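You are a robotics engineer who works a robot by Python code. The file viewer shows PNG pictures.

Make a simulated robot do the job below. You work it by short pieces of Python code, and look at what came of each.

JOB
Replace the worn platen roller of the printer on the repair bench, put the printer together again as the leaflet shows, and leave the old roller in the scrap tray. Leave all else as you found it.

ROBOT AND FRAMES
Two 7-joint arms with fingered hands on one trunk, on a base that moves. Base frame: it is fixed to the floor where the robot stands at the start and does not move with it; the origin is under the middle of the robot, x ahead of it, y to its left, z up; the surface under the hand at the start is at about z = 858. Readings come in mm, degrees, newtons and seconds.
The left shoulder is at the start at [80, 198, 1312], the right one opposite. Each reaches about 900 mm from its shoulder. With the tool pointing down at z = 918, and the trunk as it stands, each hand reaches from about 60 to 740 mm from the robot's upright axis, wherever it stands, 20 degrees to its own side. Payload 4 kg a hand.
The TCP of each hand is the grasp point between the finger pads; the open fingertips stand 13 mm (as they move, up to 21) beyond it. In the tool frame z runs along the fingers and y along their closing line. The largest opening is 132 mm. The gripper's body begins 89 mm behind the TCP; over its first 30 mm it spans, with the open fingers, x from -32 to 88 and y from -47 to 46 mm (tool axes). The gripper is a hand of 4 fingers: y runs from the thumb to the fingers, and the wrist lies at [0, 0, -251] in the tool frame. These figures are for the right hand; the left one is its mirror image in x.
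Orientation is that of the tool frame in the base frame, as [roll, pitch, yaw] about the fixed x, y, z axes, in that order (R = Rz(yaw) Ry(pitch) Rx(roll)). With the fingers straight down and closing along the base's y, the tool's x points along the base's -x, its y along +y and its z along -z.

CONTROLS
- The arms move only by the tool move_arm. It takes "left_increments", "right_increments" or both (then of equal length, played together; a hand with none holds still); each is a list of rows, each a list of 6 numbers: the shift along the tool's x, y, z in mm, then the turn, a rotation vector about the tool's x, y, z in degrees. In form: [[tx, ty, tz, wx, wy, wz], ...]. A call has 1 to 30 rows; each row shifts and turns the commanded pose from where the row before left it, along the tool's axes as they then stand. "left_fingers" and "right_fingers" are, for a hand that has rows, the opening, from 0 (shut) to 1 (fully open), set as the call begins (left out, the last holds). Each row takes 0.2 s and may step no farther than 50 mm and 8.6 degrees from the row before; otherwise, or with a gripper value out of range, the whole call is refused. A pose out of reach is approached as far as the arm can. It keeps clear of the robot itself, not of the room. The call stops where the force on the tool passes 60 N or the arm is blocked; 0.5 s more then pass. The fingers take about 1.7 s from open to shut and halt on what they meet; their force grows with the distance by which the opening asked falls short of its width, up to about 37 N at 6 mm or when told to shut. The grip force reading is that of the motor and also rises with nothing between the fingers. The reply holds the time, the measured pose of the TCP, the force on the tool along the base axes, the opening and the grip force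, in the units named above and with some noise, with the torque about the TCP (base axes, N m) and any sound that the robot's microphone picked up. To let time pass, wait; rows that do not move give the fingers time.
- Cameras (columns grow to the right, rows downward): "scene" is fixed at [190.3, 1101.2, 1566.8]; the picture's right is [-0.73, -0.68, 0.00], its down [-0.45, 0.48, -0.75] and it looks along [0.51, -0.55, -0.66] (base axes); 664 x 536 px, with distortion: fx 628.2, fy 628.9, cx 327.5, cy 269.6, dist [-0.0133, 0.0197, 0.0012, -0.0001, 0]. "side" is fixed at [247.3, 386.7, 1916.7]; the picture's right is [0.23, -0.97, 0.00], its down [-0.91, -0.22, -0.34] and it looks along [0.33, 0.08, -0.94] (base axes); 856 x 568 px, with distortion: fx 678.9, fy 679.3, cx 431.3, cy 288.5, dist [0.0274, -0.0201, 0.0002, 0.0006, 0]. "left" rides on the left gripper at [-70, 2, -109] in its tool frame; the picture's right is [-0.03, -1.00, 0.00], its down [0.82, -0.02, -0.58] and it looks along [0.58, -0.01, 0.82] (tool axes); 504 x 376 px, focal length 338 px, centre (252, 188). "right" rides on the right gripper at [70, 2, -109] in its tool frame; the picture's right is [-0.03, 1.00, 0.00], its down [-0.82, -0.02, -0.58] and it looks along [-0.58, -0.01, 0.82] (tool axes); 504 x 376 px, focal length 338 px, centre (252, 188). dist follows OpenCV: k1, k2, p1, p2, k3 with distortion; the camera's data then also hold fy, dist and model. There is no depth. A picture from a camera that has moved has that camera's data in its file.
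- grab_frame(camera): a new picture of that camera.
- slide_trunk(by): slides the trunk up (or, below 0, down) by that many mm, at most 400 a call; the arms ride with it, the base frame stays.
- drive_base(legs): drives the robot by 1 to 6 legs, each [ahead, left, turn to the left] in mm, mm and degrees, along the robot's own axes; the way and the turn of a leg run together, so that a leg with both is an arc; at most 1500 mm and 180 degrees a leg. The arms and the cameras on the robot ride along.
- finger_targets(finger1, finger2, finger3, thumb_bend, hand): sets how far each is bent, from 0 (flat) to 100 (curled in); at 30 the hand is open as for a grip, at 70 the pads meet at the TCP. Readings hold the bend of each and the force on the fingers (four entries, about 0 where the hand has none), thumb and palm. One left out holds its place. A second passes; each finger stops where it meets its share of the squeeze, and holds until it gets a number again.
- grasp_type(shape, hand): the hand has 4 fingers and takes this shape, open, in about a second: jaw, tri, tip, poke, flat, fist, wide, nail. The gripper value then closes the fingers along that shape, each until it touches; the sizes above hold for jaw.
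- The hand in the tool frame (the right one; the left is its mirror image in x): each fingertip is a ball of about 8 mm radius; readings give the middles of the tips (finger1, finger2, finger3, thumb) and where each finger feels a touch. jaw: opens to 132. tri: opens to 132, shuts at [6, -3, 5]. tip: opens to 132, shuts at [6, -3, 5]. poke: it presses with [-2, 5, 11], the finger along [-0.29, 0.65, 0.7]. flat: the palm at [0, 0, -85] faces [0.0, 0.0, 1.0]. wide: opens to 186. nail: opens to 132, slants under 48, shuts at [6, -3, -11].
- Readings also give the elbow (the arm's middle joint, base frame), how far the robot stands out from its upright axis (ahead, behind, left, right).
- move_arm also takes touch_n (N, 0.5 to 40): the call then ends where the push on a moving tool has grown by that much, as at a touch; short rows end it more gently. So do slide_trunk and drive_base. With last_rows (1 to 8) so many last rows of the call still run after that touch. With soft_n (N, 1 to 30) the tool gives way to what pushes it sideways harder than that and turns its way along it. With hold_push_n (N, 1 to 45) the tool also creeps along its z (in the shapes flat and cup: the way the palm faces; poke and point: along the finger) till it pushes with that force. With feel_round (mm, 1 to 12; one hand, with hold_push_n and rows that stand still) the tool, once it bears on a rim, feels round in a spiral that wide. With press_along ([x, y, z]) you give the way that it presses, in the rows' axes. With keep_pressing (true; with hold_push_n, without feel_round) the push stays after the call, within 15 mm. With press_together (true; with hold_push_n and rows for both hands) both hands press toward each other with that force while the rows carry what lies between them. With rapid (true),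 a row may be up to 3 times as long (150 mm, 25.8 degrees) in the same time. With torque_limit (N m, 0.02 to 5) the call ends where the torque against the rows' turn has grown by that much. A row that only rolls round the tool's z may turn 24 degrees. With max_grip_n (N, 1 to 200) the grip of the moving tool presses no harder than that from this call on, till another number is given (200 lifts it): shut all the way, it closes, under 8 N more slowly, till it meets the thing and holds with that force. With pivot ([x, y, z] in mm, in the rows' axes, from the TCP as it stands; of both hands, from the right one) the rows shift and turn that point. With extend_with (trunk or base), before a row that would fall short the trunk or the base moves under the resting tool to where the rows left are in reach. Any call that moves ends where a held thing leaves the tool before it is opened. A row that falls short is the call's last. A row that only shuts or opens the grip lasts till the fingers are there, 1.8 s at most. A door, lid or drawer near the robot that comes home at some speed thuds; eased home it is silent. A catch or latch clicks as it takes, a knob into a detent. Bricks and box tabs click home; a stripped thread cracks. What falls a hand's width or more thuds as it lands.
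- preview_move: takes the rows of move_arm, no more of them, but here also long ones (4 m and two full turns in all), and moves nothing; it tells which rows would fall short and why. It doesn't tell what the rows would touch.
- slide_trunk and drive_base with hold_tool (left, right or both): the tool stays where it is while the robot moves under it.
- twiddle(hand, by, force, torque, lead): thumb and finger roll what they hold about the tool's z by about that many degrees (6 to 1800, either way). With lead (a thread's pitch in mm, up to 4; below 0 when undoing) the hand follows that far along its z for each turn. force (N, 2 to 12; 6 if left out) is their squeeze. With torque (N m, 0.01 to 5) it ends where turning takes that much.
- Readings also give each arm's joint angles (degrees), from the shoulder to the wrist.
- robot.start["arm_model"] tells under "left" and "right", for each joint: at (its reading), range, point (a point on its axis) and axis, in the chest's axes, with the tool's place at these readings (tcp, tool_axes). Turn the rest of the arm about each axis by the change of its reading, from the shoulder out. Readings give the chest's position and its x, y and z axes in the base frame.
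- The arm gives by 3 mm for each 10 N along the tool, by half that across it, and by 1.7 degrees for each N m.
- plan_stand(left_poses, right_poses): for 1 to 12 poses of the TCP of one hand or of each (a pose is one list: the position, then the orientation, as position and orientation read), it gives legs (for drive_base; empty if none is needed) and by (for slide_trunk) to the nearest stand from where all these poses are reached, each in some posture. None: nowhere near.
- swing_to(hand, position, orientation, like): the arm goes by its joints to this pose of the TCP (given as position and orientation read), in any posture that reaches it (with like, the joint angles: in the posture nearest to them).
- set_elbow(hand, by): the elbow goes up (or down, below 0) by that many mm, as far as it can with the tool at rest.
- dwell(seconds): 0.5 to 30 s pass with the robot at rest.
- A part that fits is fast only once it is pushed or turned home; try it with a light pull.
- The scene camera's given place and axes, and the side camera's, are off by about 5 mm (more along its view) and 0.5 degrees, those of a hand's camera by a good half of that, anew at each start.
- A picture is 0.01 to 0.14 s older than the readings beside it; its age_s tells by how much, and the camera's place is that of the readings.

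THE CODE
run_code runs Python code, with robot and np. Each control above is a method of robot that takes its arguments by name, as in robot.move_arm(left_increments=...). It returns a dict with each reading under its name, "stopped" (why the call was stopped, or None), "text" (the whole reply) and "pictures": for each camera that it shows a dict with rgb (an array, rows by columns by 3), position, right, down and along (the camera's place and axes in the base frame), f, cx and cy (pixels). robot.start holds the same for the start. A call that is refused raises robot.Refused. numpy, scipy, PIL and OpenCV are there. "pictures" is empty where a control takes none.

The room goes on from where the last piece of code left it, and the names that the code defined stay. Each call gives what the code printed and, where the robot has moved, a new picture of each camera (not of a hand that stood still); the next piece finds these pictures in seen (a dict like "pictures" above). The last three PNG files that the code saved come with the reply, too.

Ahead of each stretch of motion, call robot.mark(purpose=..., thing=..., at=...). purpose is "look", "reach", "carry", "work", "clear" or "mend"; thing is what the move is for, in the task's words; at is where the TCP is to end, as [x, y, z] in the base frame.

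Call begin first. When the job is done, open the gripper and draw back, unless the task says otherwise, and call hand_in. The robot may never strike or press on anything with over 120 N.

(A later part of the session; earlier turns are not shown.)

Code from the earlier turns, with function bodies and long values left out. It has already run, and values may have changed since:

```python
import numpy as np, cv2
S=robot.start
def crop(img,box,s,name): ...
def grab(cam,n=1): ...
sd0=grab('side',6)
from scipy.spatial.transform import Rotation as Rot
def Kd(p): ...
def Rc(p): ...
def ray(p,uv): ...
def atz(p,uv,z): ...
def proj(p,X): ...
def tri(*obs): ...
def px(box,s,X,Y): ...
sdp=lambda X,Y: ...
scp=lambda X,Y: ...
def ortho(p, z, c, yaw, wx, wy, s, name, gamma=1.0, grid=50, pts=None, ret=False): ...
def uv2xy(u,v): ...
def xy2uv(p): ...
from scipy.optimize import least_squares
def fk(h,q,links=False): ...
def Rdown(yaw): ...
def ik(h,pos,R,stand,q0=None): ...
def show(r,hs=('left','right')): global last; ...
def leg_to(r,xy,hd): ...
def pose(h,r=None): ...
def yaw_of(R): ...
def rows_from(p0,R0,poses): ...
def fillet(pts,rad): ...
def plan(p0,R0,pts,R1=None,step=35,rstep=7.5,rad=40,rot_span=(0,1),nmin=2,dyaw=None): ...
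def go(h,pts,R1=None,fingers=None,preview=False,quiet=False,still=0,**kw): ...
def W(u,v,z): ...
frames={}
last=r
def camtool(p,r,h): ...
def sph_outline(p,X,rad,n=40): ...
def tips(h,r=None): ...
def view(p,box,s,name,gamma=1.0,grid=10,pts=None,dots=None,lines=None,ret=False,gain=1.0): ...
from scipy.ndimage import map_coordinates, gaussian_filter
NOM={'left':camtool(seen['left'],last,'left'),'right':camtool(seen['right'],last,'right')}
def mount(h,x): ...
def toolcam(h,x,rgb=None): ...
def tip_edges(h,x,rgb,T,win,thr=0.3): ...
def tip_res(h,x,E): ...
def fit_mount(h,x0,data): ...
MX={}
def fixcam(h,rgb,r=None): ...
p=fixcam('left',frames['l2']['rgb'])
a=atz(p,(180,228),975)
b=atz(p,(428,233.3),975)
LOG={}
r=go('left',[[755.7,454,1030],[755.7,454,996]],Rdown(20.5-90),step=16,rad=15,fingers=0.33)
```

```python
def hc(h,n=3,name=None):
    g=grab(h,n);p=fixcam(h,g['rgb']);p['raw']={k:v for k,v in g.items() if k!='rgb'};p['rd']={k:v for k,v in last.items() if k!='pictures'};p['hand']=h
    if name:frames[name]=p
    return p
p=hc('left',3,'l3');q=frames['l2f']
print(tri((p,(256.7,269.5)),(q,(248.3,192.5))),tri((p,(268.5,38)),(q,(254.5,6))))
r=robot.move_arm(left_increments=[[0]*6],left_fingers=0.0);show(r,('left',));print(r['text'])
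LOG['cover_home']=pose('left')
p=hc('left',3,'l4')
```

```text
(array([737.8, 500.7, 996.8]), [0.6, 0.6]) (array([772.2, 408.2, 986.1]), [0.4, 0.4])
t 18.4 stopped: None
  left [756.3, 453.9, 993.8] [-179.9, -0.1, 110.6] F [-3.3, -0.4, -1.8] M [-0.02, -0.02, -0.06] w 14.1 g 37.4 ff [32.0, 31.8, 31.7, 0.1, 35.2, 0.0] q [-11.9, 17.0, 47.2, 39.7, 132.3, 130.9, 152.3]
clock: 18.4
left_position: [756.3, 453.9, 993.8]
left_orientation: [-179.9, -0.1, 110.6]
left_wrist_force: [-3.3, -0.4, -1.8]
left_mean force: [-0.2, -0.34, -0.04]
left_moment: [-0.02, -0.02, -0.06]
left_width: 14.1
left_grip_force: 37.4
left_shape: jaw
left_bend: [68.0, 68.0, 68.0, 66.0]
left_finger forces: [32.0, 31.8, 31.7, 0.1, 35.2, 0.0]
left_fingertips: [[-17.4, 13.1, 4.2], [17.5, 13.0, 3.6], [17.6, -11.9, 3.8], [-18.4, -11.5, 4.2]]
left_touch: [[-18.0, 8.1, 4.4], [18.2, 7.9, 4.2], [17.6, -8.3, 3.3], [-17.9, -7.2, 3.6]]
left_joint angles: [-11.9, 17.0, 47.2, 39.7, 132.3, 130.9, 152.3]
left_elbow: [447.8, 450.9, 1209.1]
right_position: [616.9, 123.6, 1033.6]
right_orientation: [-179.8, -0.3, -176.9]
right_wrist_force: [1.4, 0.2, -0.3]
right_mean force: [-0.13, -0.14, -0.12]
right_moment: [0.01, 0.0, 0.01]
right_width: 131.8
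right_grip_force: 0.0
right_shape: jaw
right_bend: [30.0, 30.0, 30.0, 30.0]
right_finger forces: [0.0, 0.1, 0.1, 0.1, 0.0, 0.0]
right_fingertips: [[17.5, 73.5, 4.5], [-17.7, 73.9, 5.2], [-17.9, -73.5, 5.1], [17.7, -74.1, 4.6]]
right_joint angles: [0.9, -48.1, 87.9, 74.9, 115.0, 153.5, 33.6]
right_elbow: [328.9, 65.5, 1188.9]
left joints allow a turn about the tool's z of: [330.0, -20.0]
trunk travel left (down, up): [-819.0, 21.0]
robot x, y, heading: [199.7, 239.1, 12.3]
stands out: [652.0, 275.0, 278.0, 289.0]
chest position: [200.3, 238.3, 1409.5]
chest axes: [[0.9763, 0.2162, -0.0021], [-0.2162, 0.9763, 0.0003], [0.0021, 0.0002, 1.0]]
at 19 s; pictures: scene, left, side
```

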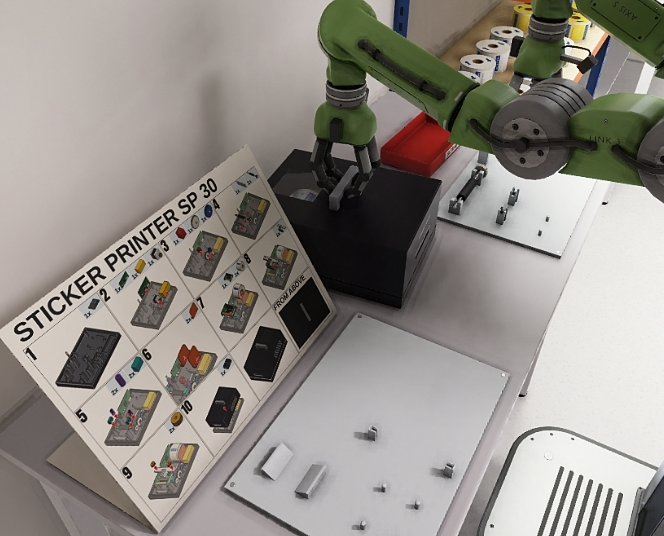

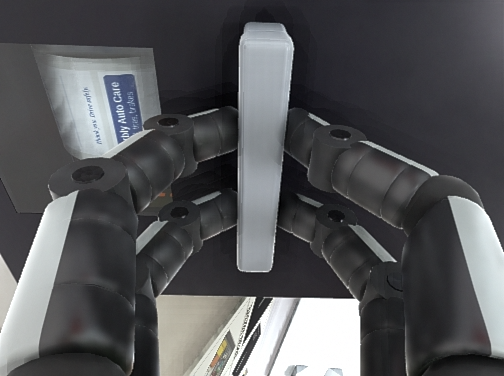

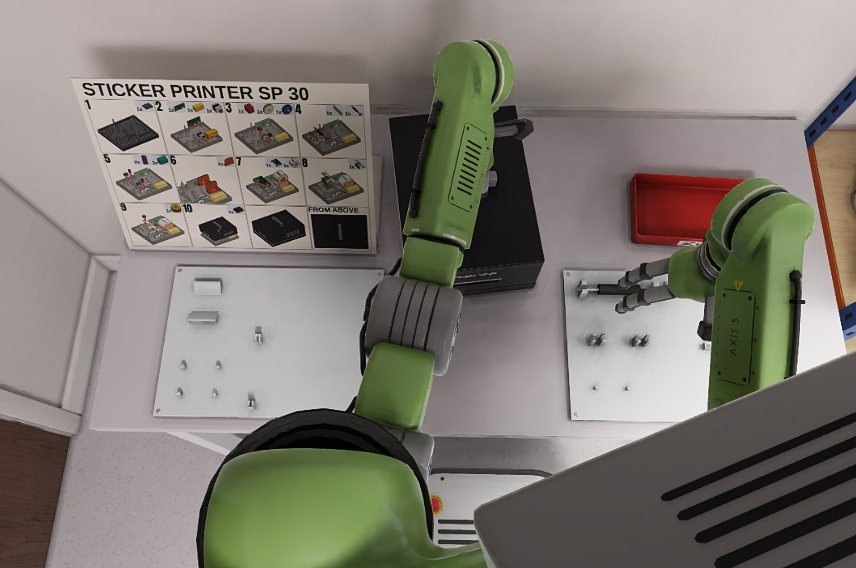

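```python
robot.mark(purpose='carry',thing='printer cover',at=W(-115,270,974).tolist())
r=robot.slide_trunk(by=20,touch_n=25);show(r,('left',));print(r['text'].split('\n')[-3:])
if not r['stopped'] and r['left_wrist_force'][2]>-12:
    h0=LOG['cover_home'][0]
    r=go('left',[[h0[0],h0[1],1098]],step=22)
p=hc('left',3,'l5')
sc=grab('scene',3);view(sc,(240,40,470,330),4,'a.png',gamma=0.7,grid=20)
```

```text
t 20.7 stopped: None
  left [756.3, 453.8, 1016.5] [-180.0, -0.1, 110.7] F [-0.2, -0.4, -4.5] M [0.02, 0.0, 0.01] w 14.1 g 36.9 ff [33.6, 32.3, 31.8, 0.1, 34.1, 0.0] q [-12.0, 16.4, 50.1, 37.2, 132.6, 130.4, 152.9]
['chest position: [201.7, 239.4, 1426.5]', 'chest axes: [[0.9763, 0.2162, -0.0026], [-0.2162, 0.9763, 0.0002], [0.0026, 0.0003, 1.0]]', 'heard: pop']
t 22.7 stopped: None
  left [756.4, 454.7, 1097.7] [-180.0, -0.1, 110.7] F [-0.2, 0.6, -5.2] M [0.02, 0.0, 0.01] w 14.1 g 37.0 ff [33.6, 32.3, 31.8, 0.0, 34.0, 0.0] q [-12.0, 17.6, 62.3, 31.4, 122.2, 144.8, 142.4]
   ["left joints allow a turn about the tool's z of: [320.0, -40.0]"]
at 23 s; pictures: scene, right, left, side, a.png
```

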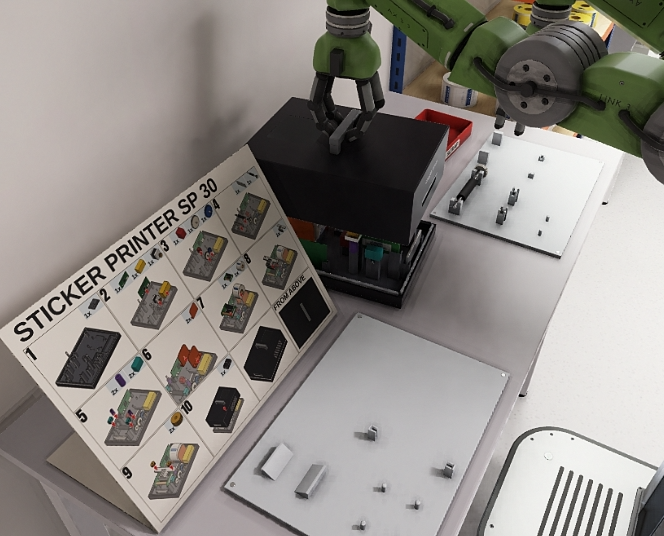

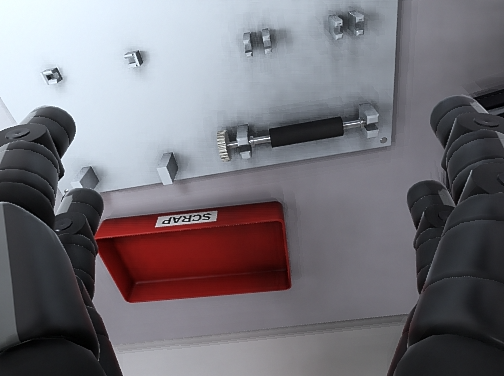

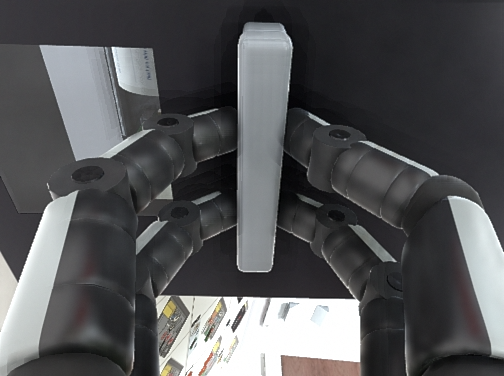

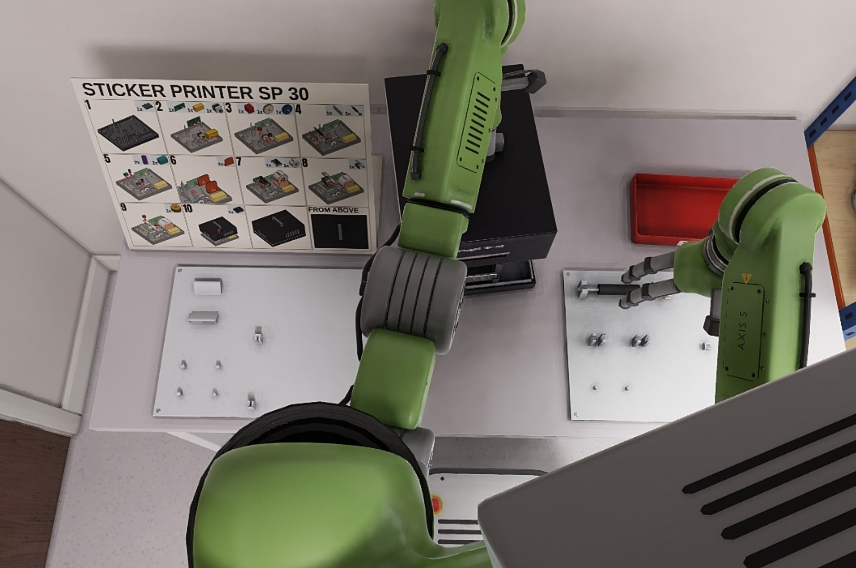

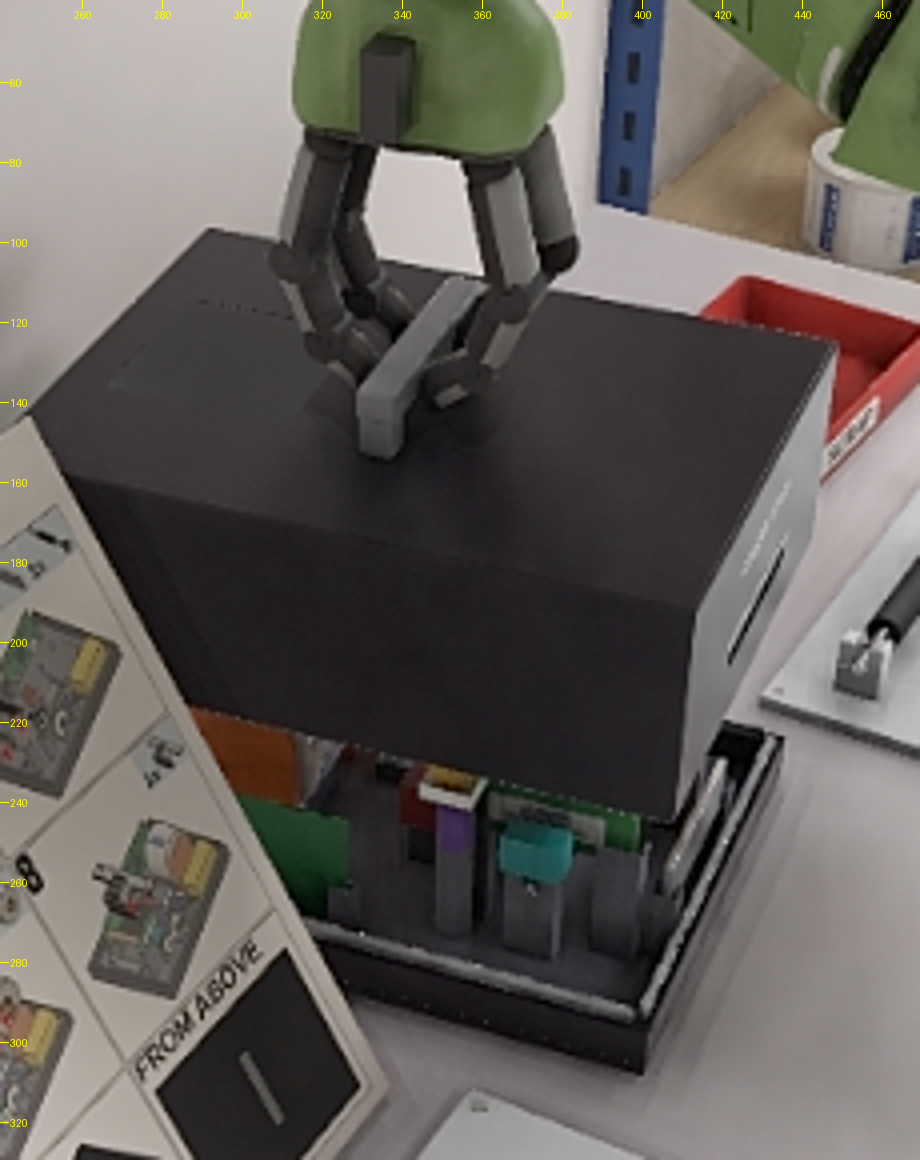

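```python
frames['r2']=hc('right',4)
path=[W(-55,5,1092),W(-112,130,1072),W(-116,262,1025)]
go('left',path,Rdown(12.5-90),rad=70,step=28,preview=True)
r=go('left',path,Rdown(12.5-90),rad=70,step=28)
sc1=grab('scene',6);sd1=grab('side',6)
view(sd1,(385,120,555,310),6.5,'a.png',gamma=0.7,grid=10)
view(sc1,(260,150,450,320),6.5,'b.png',gamma=0.7,grid=10)
```

```text
21 left hand would fall short: row 14, 15, 16, 17, 18, 19, 20 (row 14: the arm would meet the robot's body; short by 10.0 mm and 0.0 degrees; another posture of the arm reaches the last pose; with extend_with the robot looks for a place from which the rows are in reach)
left fingertips at the last pose, as now bent (base frame): [[497.0, 646.0, 1020.0], [489.0, 681.0, 1020.0], [465.0, 676.0, 1020.0], [472.0, 641.0, 1020.0]]
t 26.0 stopped: None
  left [513.1, 546.4, 1065.0] [-179.9, 0.1, 105.0] F [0.2, -0.3, -4.9] M [0.04, 0.01, -0.02] w 14.0 g 37.1 ff [33.5, 32.0, 31.7, 0.1, 34.0, 0.0] q [6.5, -50.7, 92.2, 75.8, 108.6, 160.9, 104.6]
   ["left hand out of reach, approached as far as the arm can: row 14 (row 14: the arm would meet the robot's body; short by 9.0 mm and 0.0 degrees)", "left joints allow a turn about the tool's z of: [10.0, -70.0]"]
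at 26 s; pictures: scene, left, side, a.png, b.png
```

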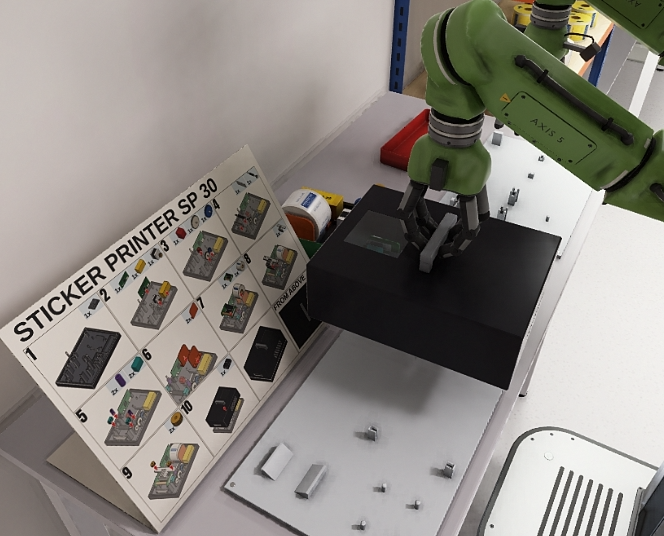

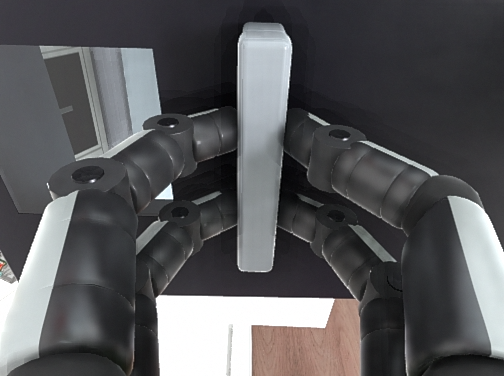

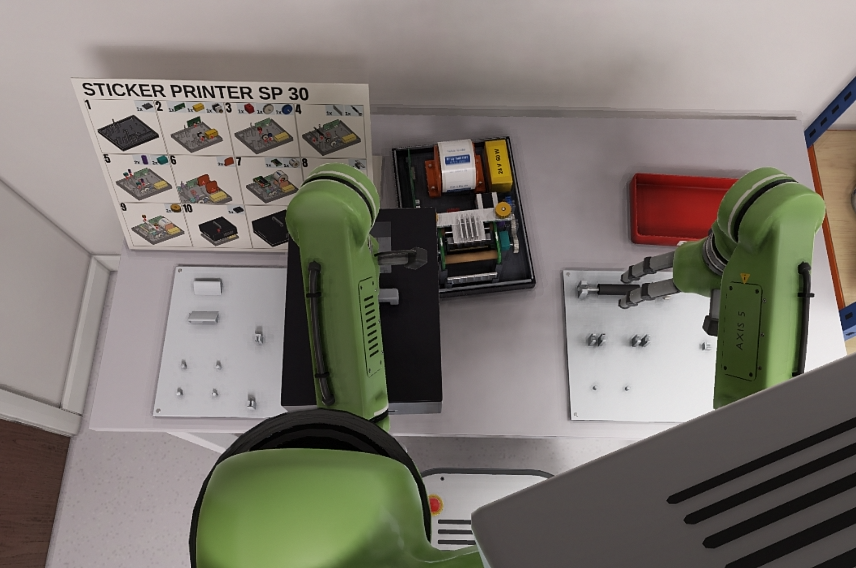

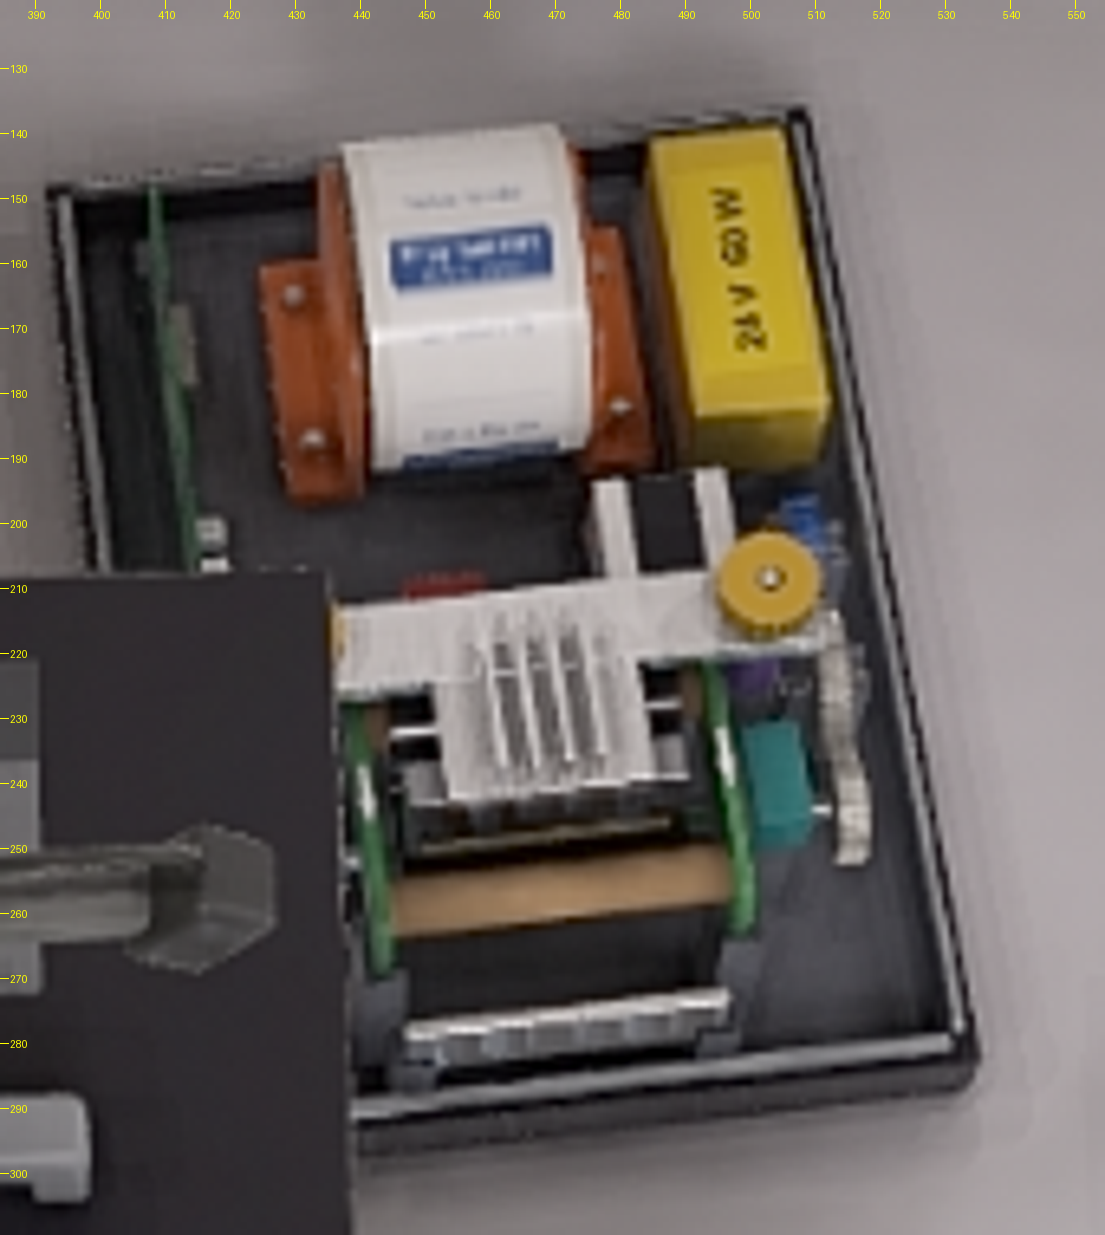

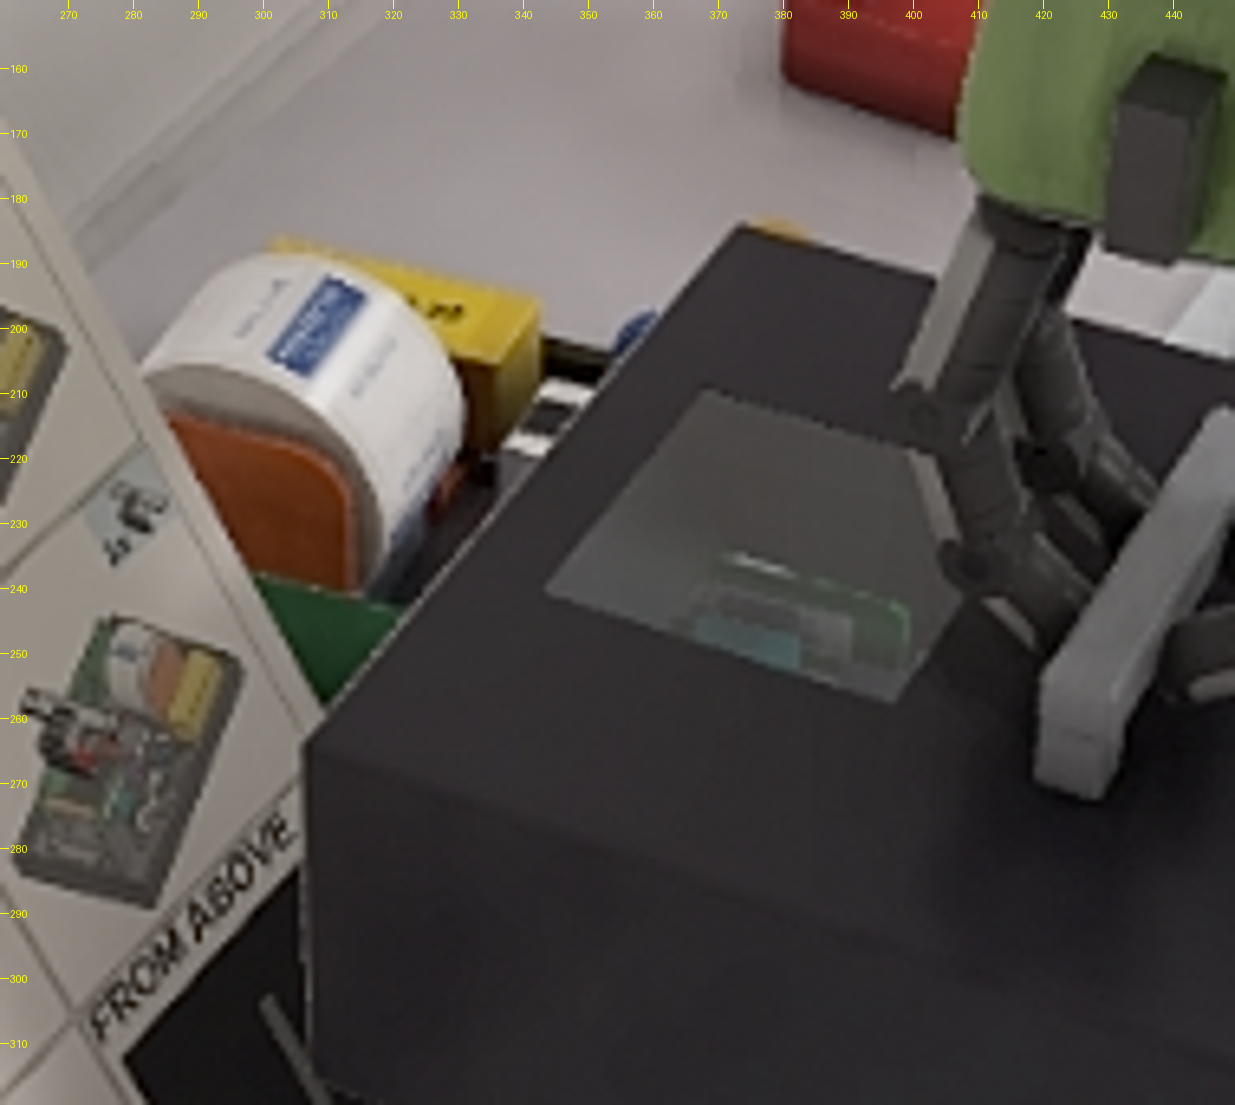

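```python
print(xy2uv(pose('left')[0]))
Rp=Rdown(12.5-90)
for path in [[W(-108,262,1030),W(-108,262,972)],[W(-100,262,1030),W(-112,357,1015),W(-112,357,972)],[W(-85,230,1045),W(-110,357,1020),W(-112,357,972)]]:
    go('left',path,Rp,rad=40,step=28,preview=True)
# rests on the left plate, from the left camera (earlier picture)
p=fixcam('left',frames['l1']['rgb'],dict(left_position=[502.9,747.4,1091.8],left_orientation=[-179.7,-0.3,-167.5]))
for n,uv in dict(wedgeL=(150,30),wedgeL2=(153,56),peg=(215,124),peg2=(216,160),post=(273,90),screwL=(146,175),screwR=(419,181)).items(): print(n,xy2uv(atz(p,uv,866)).round(0))
for n,uv in dict(wedge=(193,280),wedge2=(188,321),peg=(218,366),post=(258,339),screwL=(180,270),screwFL=(158,410)).items(): print(n,xy2uv(atz(sd0,uv,868)).round(0))
```

```text
[-108.46135231  143.27143838]
9 left hand would fall short: row 1, 2, 3, 4, 5, 6, 7 (row 1: the arm would meet the robot's body; short by 5.0 mm and 0.0 degrees; another posture of the arm reaches the last pose; with extend_with the robot looks for a place from which the rows are in reach)
left fingertips at the last pose, as now bent (base frame): [[506.0, 646.0, 968.0], [499.0, 681.0, 968.0], [474.0, 676.0, 968.0], [482.0, 641.0, 968.0]]
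12 left hand would fall short: row 1, 2, 3, 4, 5, 6, 7, 8, 9, 10 (row 1: the arm would meet the robot's body; short by 4.0 mm and 0.0 degrees; another posture of the arm reaches the last pose; with extend_with the robot looks for a place from which the rows are in reach)
left fingertips at the last pose, as now bent (base frame): [[482.0, 738.0, 968.0], [474.0, 773.0, 969.0], [450.0, 768.0, 968.0], [458.0, 733.0, 968.0]]
13 left hand would fall short: row 1, 2, 3, 4, 5, 6, 7, 8, 9, 10, 11 (row 1: the arm would meet the robot's body; short by 3.0 mm and 0.0 degrees; another posture of the arm reaches the last pose; with extend_with the robot looks for a place from which the rows are in reach)
left fingertips at the last pose, as now bent (base frame): [[482.0, 738.0, 968.0], [474.0, 774.0, 968.0], [450.0, 768.0, 968.0], [458.0, 733.0, 968.0]]
wedgeL [-67. 436.]
wedgeL2 [-90. 437.]
peg [-158.  380.]
peg2 [-203.  381.]
post [-120.  321.]
screwL [-226.  464.]
screwR [-226.  139.]
wedge [-17. 444.]
wedge2 [-88. 443.]
peg [-161.  385.]
post [-116.  327.]
screwL [ -0. 468.]
screwFL [-231.  468.]
at 26 s; pictures: scene, side
```

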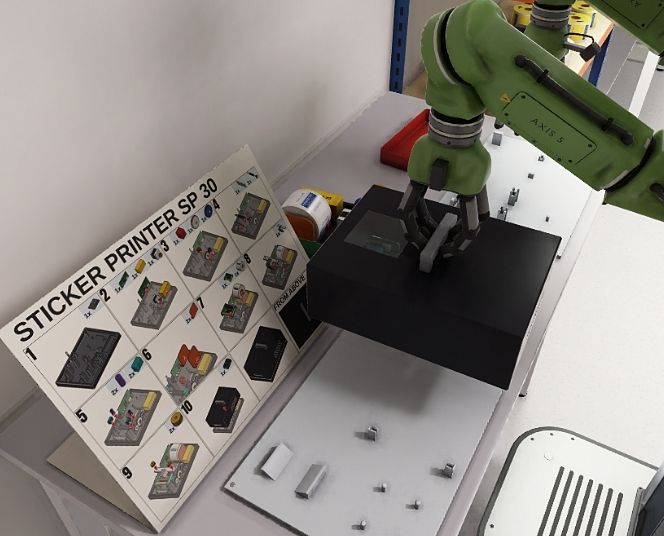

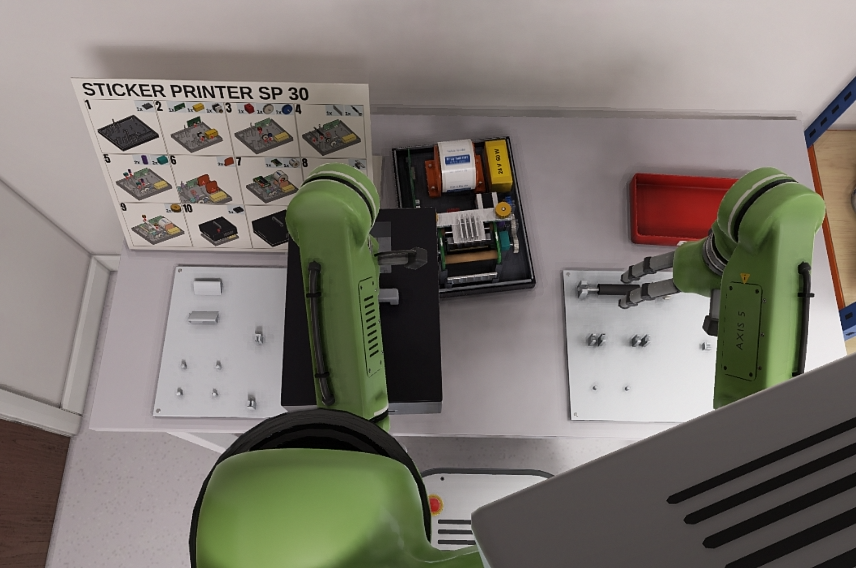

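```python
for path in [[W(-70,165,1065),W(-70,260,1045),W(-108,357,1015),W(-110,357,972)],
             [W(-70,165,1065),W(-75,230,1030),W(-100,262,1005),W(-100,262,972)],
             [W(-75,150,1060),W(-80,200,1025),W(-105,262,1005),W(-105,262,972)],
             [W(-108,143,1020)]]:
    go('left',path,Rp,rad=40,step=28,preview=True)
st=(199.7,239.1,12.3,1426.5)
for uvz in [(-108,262,972),(-108,262,1010),(-108,357,972),(-108,357,1015)]:
    for q0 in [[30,-10,40,90,120,150,90],[30,-50,90,70,108,160,90]]:
        print(uvz,ik('left',W(*uvz),Rp,st,q0))
```

```text
14 left hand would fall short: row 2, 3, 4, 5, 6, 7, 8, 9, 10, 11, 12 (row 2: the arm would meet the robot's body; short by 11.0 mm and 0.0 degrees; another posture of the arm reaches the last pose; with extend_with the robot looks for a place from which the rows are in reach)
left fingertips at the last pose, as now bent (base frame): [[484.0, 739.0, 968.0], [476.0, 774.0, 968.0], [452.0, 769.0, 968.0], [459.0, 734.0, 968.0]]
9 left hand would fall short: row 1, 2, 3, 4, 5, 6, 7, 8 (row 1: the arm would meet the robot's body; short by 3.0 mm and 0.0 degrees; another posture of the arm reaches the last pose; with extend_with the robot looks for a place from which the rows are in reach)
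left fingertips at the last pose, as now bent (base frame): [[514.0, 648.0, 968.0], [506.0, 683.0, 968.0], [482.0, 678.0, 968.0], [489.0, 643.0, 968.0]]
9 left hand would fall short: row 2, 3, 4, 5, 6, 7, 8 (row 2: the arm would meet the robot's body; short by 12.0 mm and 0.0 degrees; another posture of the arm reaches the last pose; with extend_with the robot looks for a place from which the rows are in reach)
left fingertips at the last pose, as now bent (base frame): [[509.0, 647.0, 968.0], [501.0, 682.0, 968.0], [477.0, 677.0, 968.0], [485.0, 642.0, 968.0]]
2 every row is in reach
left fingertips at the last pose, as now bent (base frame): [[531.0, 530.0, 1016.0], [524.0, 565.0, 1016.0], [499.0, 560.0, 1016.0], [507.0, 525.0, 1016.0]]
(-108, 262, 972) (array([ 28., -13.,  29., 102., 106., 164.,  78.]), 0.0)
(-108, 262, 972) (array([ 28., -13.,  29., 102., 106., 164.,  78.]), 0.0)
(-108, 262, 1010) (array([ 28., -26.,  56.,  88., 106., 164.,  78.]), 0.0)
(-108, 262, 1010) (array([ 28., -26.,  56.,  88., 106., 164.,  78.]), 0.0)
(-108, 357, 972) (array([ 41.,  -3.,  26.,  92., 111., 158.,  71.]), 0.0)
(-108, 357, 972) (array([ 41.,  -3.,  26.,  92., 111., 158.,  71.]), 0.0)
(-108, 357, 1015) (array([ 41., -13.,  51.,  79., 106., 164.,  65.]), 0.0)
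(-108, 357, 1015) (array([ 41., -13.,  51.,  79., 106., 164.,  65.]), 0.0)
at 26 s; pictures: scene, side
```

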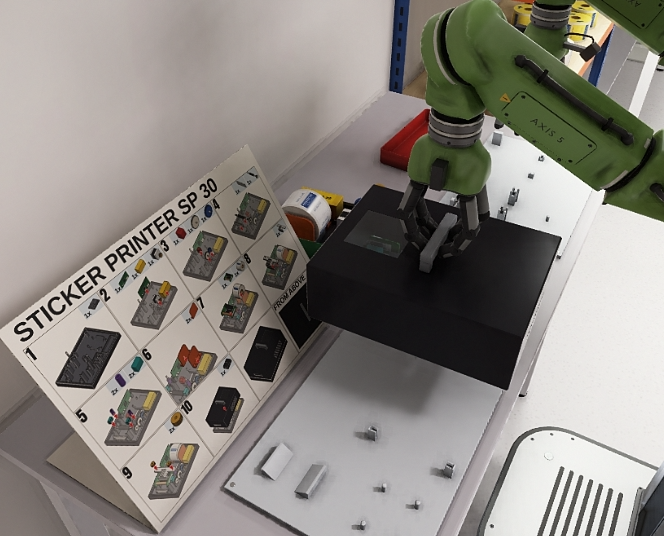

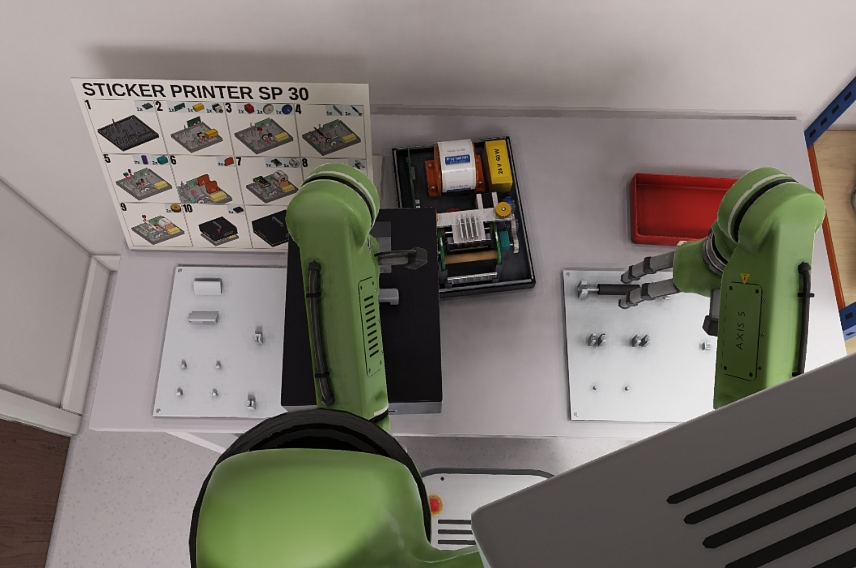

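```python
p0,R0=pose('left')
def pv(h,path,R,**kw):
    p0,R0=pose(h);rows=plan(p0,R0,np.array(path),R,**kw)
    t=robot.preview_move(**{h+'_increments':rows[:30]})['text'].split('\n')[0];print(len(rows),t[:170]);return 'every row' in t
pv('left',[W(-68,143,1065)],R0,step=15)
pv('left',[W(-68,143,1060),W(-68,200,1050),W(-75,262,1025),W(-105,262,1005),W(-105,262,972)],Rp,rad=20,step=20)
pv('left',[W(-55,143,1070),W(-55,200,1065),W(-60,262,1055),W(-105,357,1012),W(-105,357,972)],Rp,rad=20,step=20)
pv('left',[W(-108,143,1045),W(-108,200,1015),W(-105,262,1005),W(-105,262,972)],Rp,rad=20,step=20)
pv('left',[W(-68,143,1060),W(-68,262,1050)],R0,rad=20,step=20)
pv('left',[W(-108,160,1065)],R0,rad=20,step=5)
pv('left',[W(-108,143.3,1065)],Rp,rad=20,step=5)
```

```text
4 every row is in reach
15 every row is in reach
21 every row is in reach
12 left hand would fall short: row 3, 4, 5, 6, 7, 8, 9, 10 (row 3: the arm would meet the robot's body; short by 16.0 mm and 0.0 degrees; another posture of the arm reaches 
11 every row is in reach
5 left hand would fall short: row 2, 3, 4 (row 2: the arm would meet the robot's body; short by 4.0 mm and 0.0 degrees; no clear posture reaches the last pose from here; it
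2 every row is in reach
at 26 s; pictures: scene, side
```

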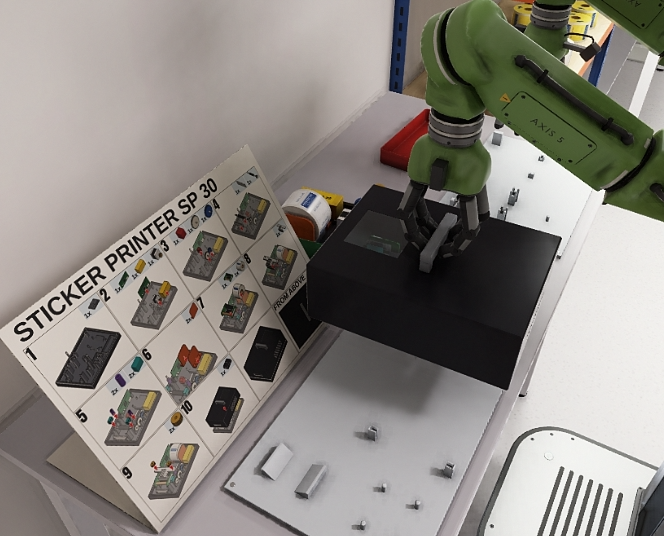

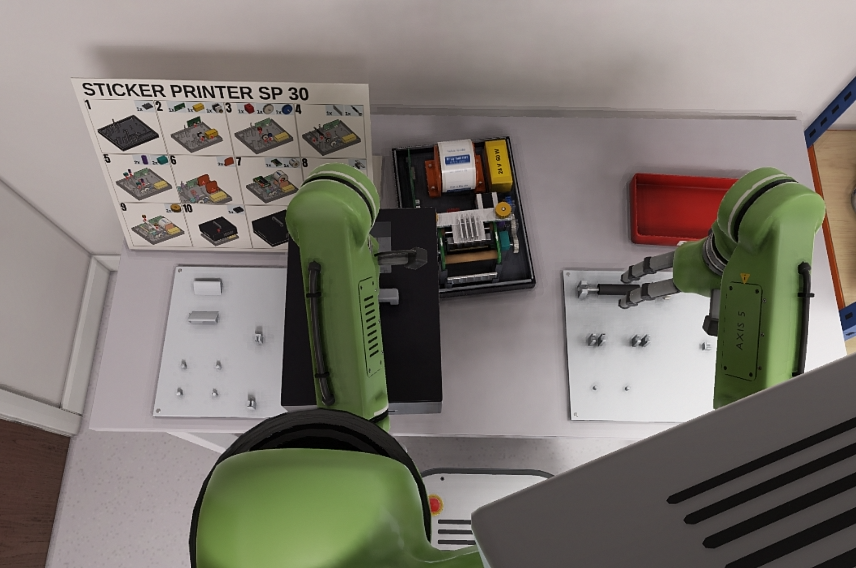

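```python
print('right nut',tri((sd1,(502.8,208.3)),(sc1,(379,185))))
path=[W(-68,143,1075),W(-68,212,1066),W(-80,255,1032),W(-112,255,1008),W(-112,255,984)]
if pv('left',path,Rp,rad=22,step=20):
    r=go('left',path,Rp,rad=22,step=20)
    if not r['stopped'] and np.linalg.norm(pose('left')[0]-path[-1])<4:
        r=go('left',[W(-112,255,966)],Rp,step=3,touch_n=4)
```

```text
right nut (array([734.3, 390.3, 968.5]), [0.7, 0.7])
15 every row is in reach
t 30.2 stopped: None
  left [487.4, 652.2, 984.9] [-179.9, -0.3, 102.2] F [-0.1, -0.2, -4.5] M [-0.01, 0.0, 0.0] w 14.5 g 36.8 ff [35.5, 34.0, 34.7, 0.0, 34.1, 0.0] q [26.1, -35.8, 70.3, 75.9, 123.4, 143.1, 97.3]
   ["left joints allow a turn about the tool's z of: [60.0, -90.0]"]
t 32.1 stopped: stopped in row 7 (left hand): the force on the tool changed by as much as was asked; the commanded pose now lies on the row's line, as far along as the tool got
  left [486.6, 655.0, 974.1] [-179.9, -0.2, 102.2] F [0.6, 0.4, -2.6] M [-0.04, -0.04, 0.0] w 14.0 g 36.9 ff [34.3, 34.7, 34.7, 0.1, 33.8, 0.0] q [26.5, -34.8, 67.7, 76.5, 125.0, 141.0, 98.5]
   ["left joints allow a turn about the tool's z of: [80.0, -90.0]", "stopped in row 7 (left hand): the force on the tool changed by as much as was asked; the commanded pose now lies on the row's line, as far along as the tool got"]
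at 32 s; pictures: scene, left, side
```

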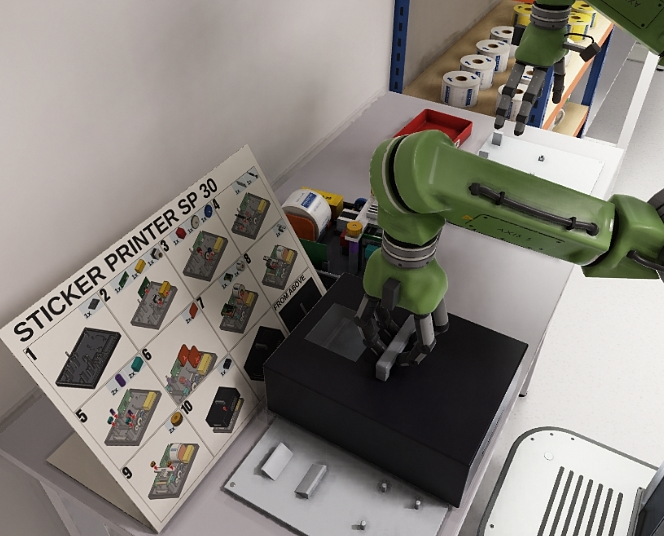

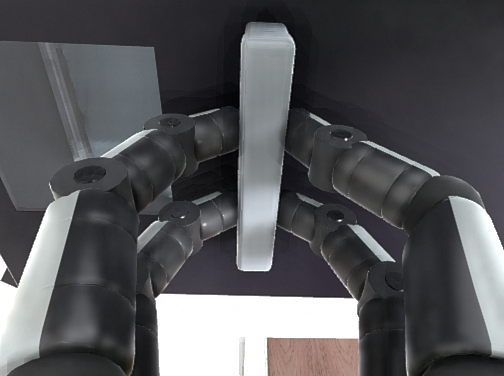

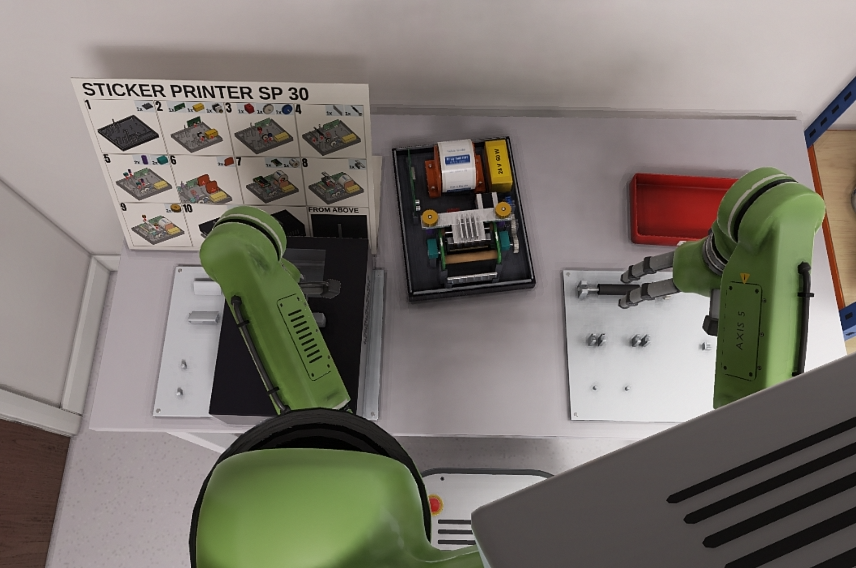

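```python
sc2=grab('scene',6);sd2=grab('side',6)
a=sd1['rgb'][130:300,445:545].mean(2).astype(np.float32);b=sd2['rgb'][130:300,445:545].mean(2).astype(np.float32)
print('shift',cv2.phaseCorrelate(a,b))
view(sd2,(385,125,545,305),7,'a.png',gamma=0.7,grid=10)
view(sc2,(275,170,405,300),8,'b.png',gamma=0.7,grid=10)
print(last['left_fingertips'],last.get('left_touch'))
```

```text
shift ((-0.0019344933194531677, 0.0063187526769894475), 0.9991676565806071)
[[-17.5, 11.9, 4.2], [17.7, 12.5, 3.9], [17.7, -11.7, 3.5], [-18.4, -11.4, 3.9]] [[-17.7, 7.7, 4.4], [17.9, 8.2, 3.9], [18.5, -8.4, 3.8], [-19.2, -7.3, 3.9]]
at 32 s; pictures: a.png, b.png
```

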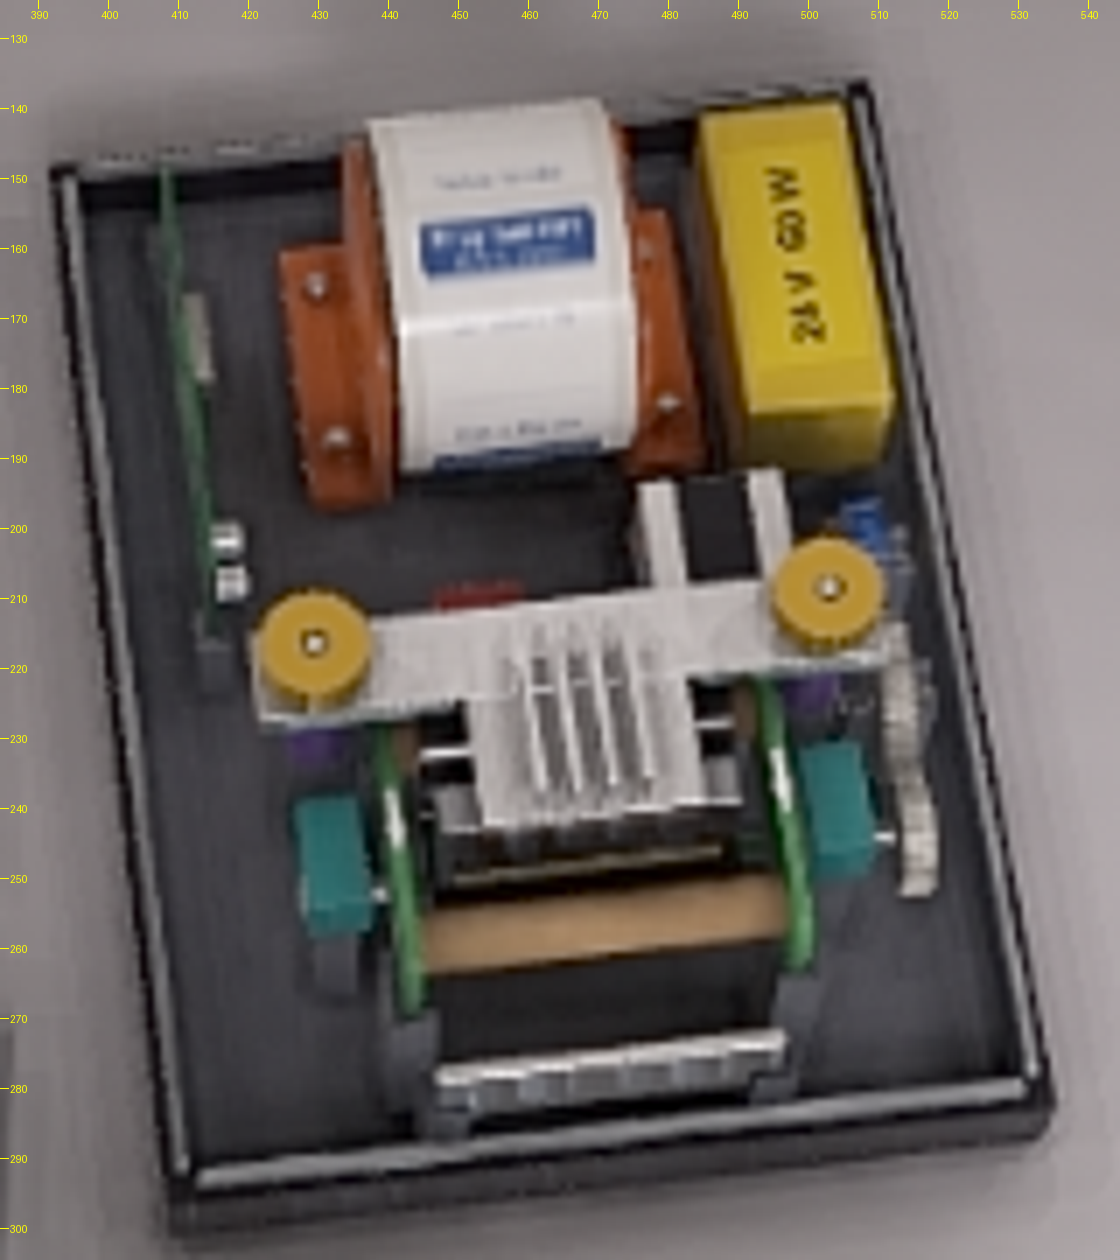

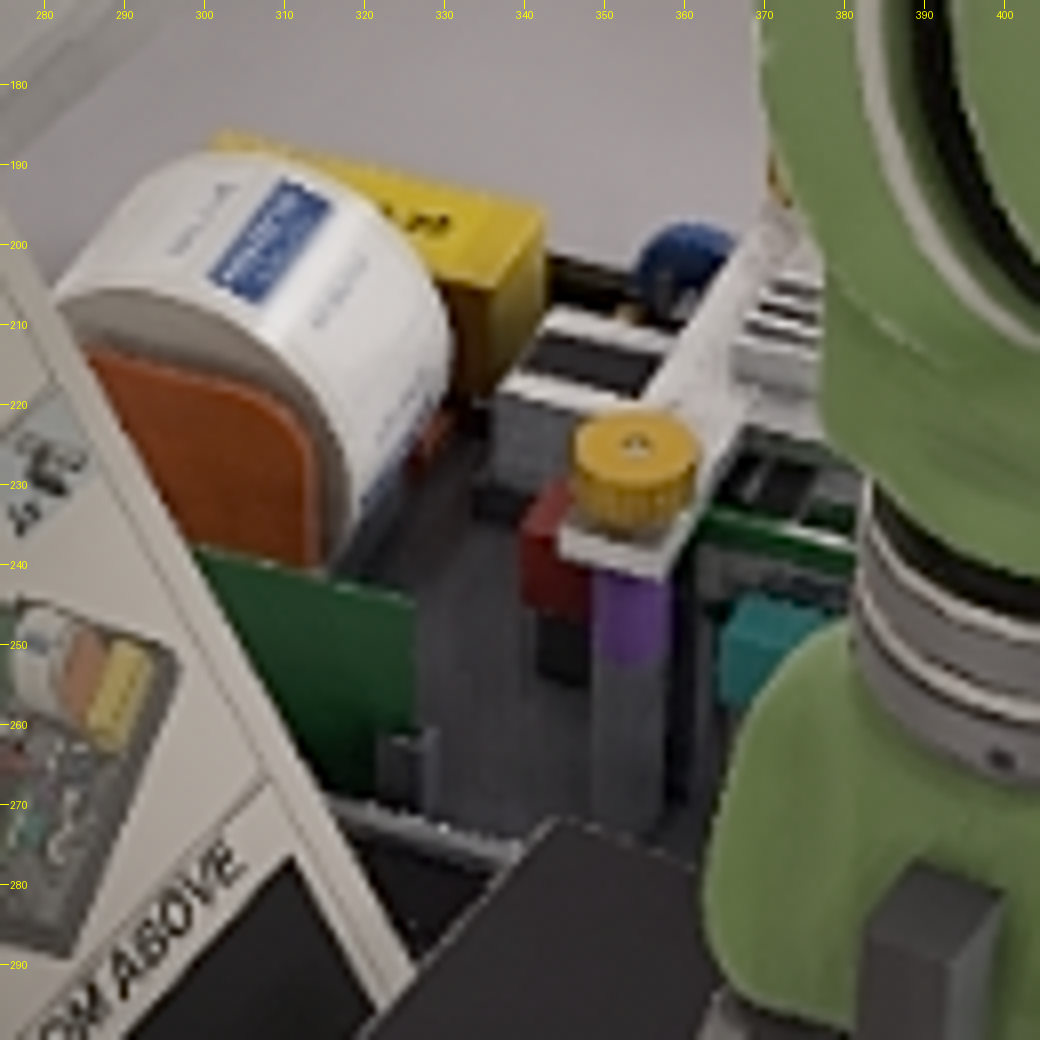

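```python
frames['l6']=hc('left',3)
LOG['cover_park']=pose('left')
robot.mark(purpose='clear',thing='printer cover',at=W(-270,490,1015).tolist())
r=robot.move_arm(left_increments=[[0,0,0.6,0,0,0],[0]*6,[0]*6],left_fingers=0.33);show(r,('left',))
frames['l7']=hc('left',3);LOG['cover_park_open']=pose('left')
p0=pose('left')[0]
path=[p0+[0,0,42],W(-150,400,1018),W(-270,490,1015)]
ok=pv('left',path,Rdown(-50),rad=25,step=35,rot_span=(0.2,1))
if ok: r=go('left',path,Rdown(-50),rad=25,step=35,rot_span=(0.2,1))
```

```text
t 33.8 stopped: None
  left [487.1, 654.7, 973.7] [-180.0, 0.1, 102.3] F [0.9, 0.0, 0.5] M [0.0, 0.02, 0.02] w 43.8 g 0.1 ff [0.0, 0.1, 0.0, 0.0, 0.0, 0.0] q [26.8, -34.5, 67.4, 76.6, 125.6, 140.9, 98.5]
13 every row is in reach
t 37.4 stopped: None
  left [278.4, 847.1, 1015.2] [179.9, 0.2, 130.2] F [-0.3, -0.4, 0.7] M [-0.03, 0.01, -0.01] w 43.8 g 0.0 ff [0.0, 0.0, 0.0, 0.0, 0.0, 0.0] q [71.2, -18.4, 71.4, 57.5, 123.9, 143.2, 80.2]
   ["left joints allow a turn about the tool's z of: [260.0, -110.0]"]
at 37 s; pictures: scene, left, side
```

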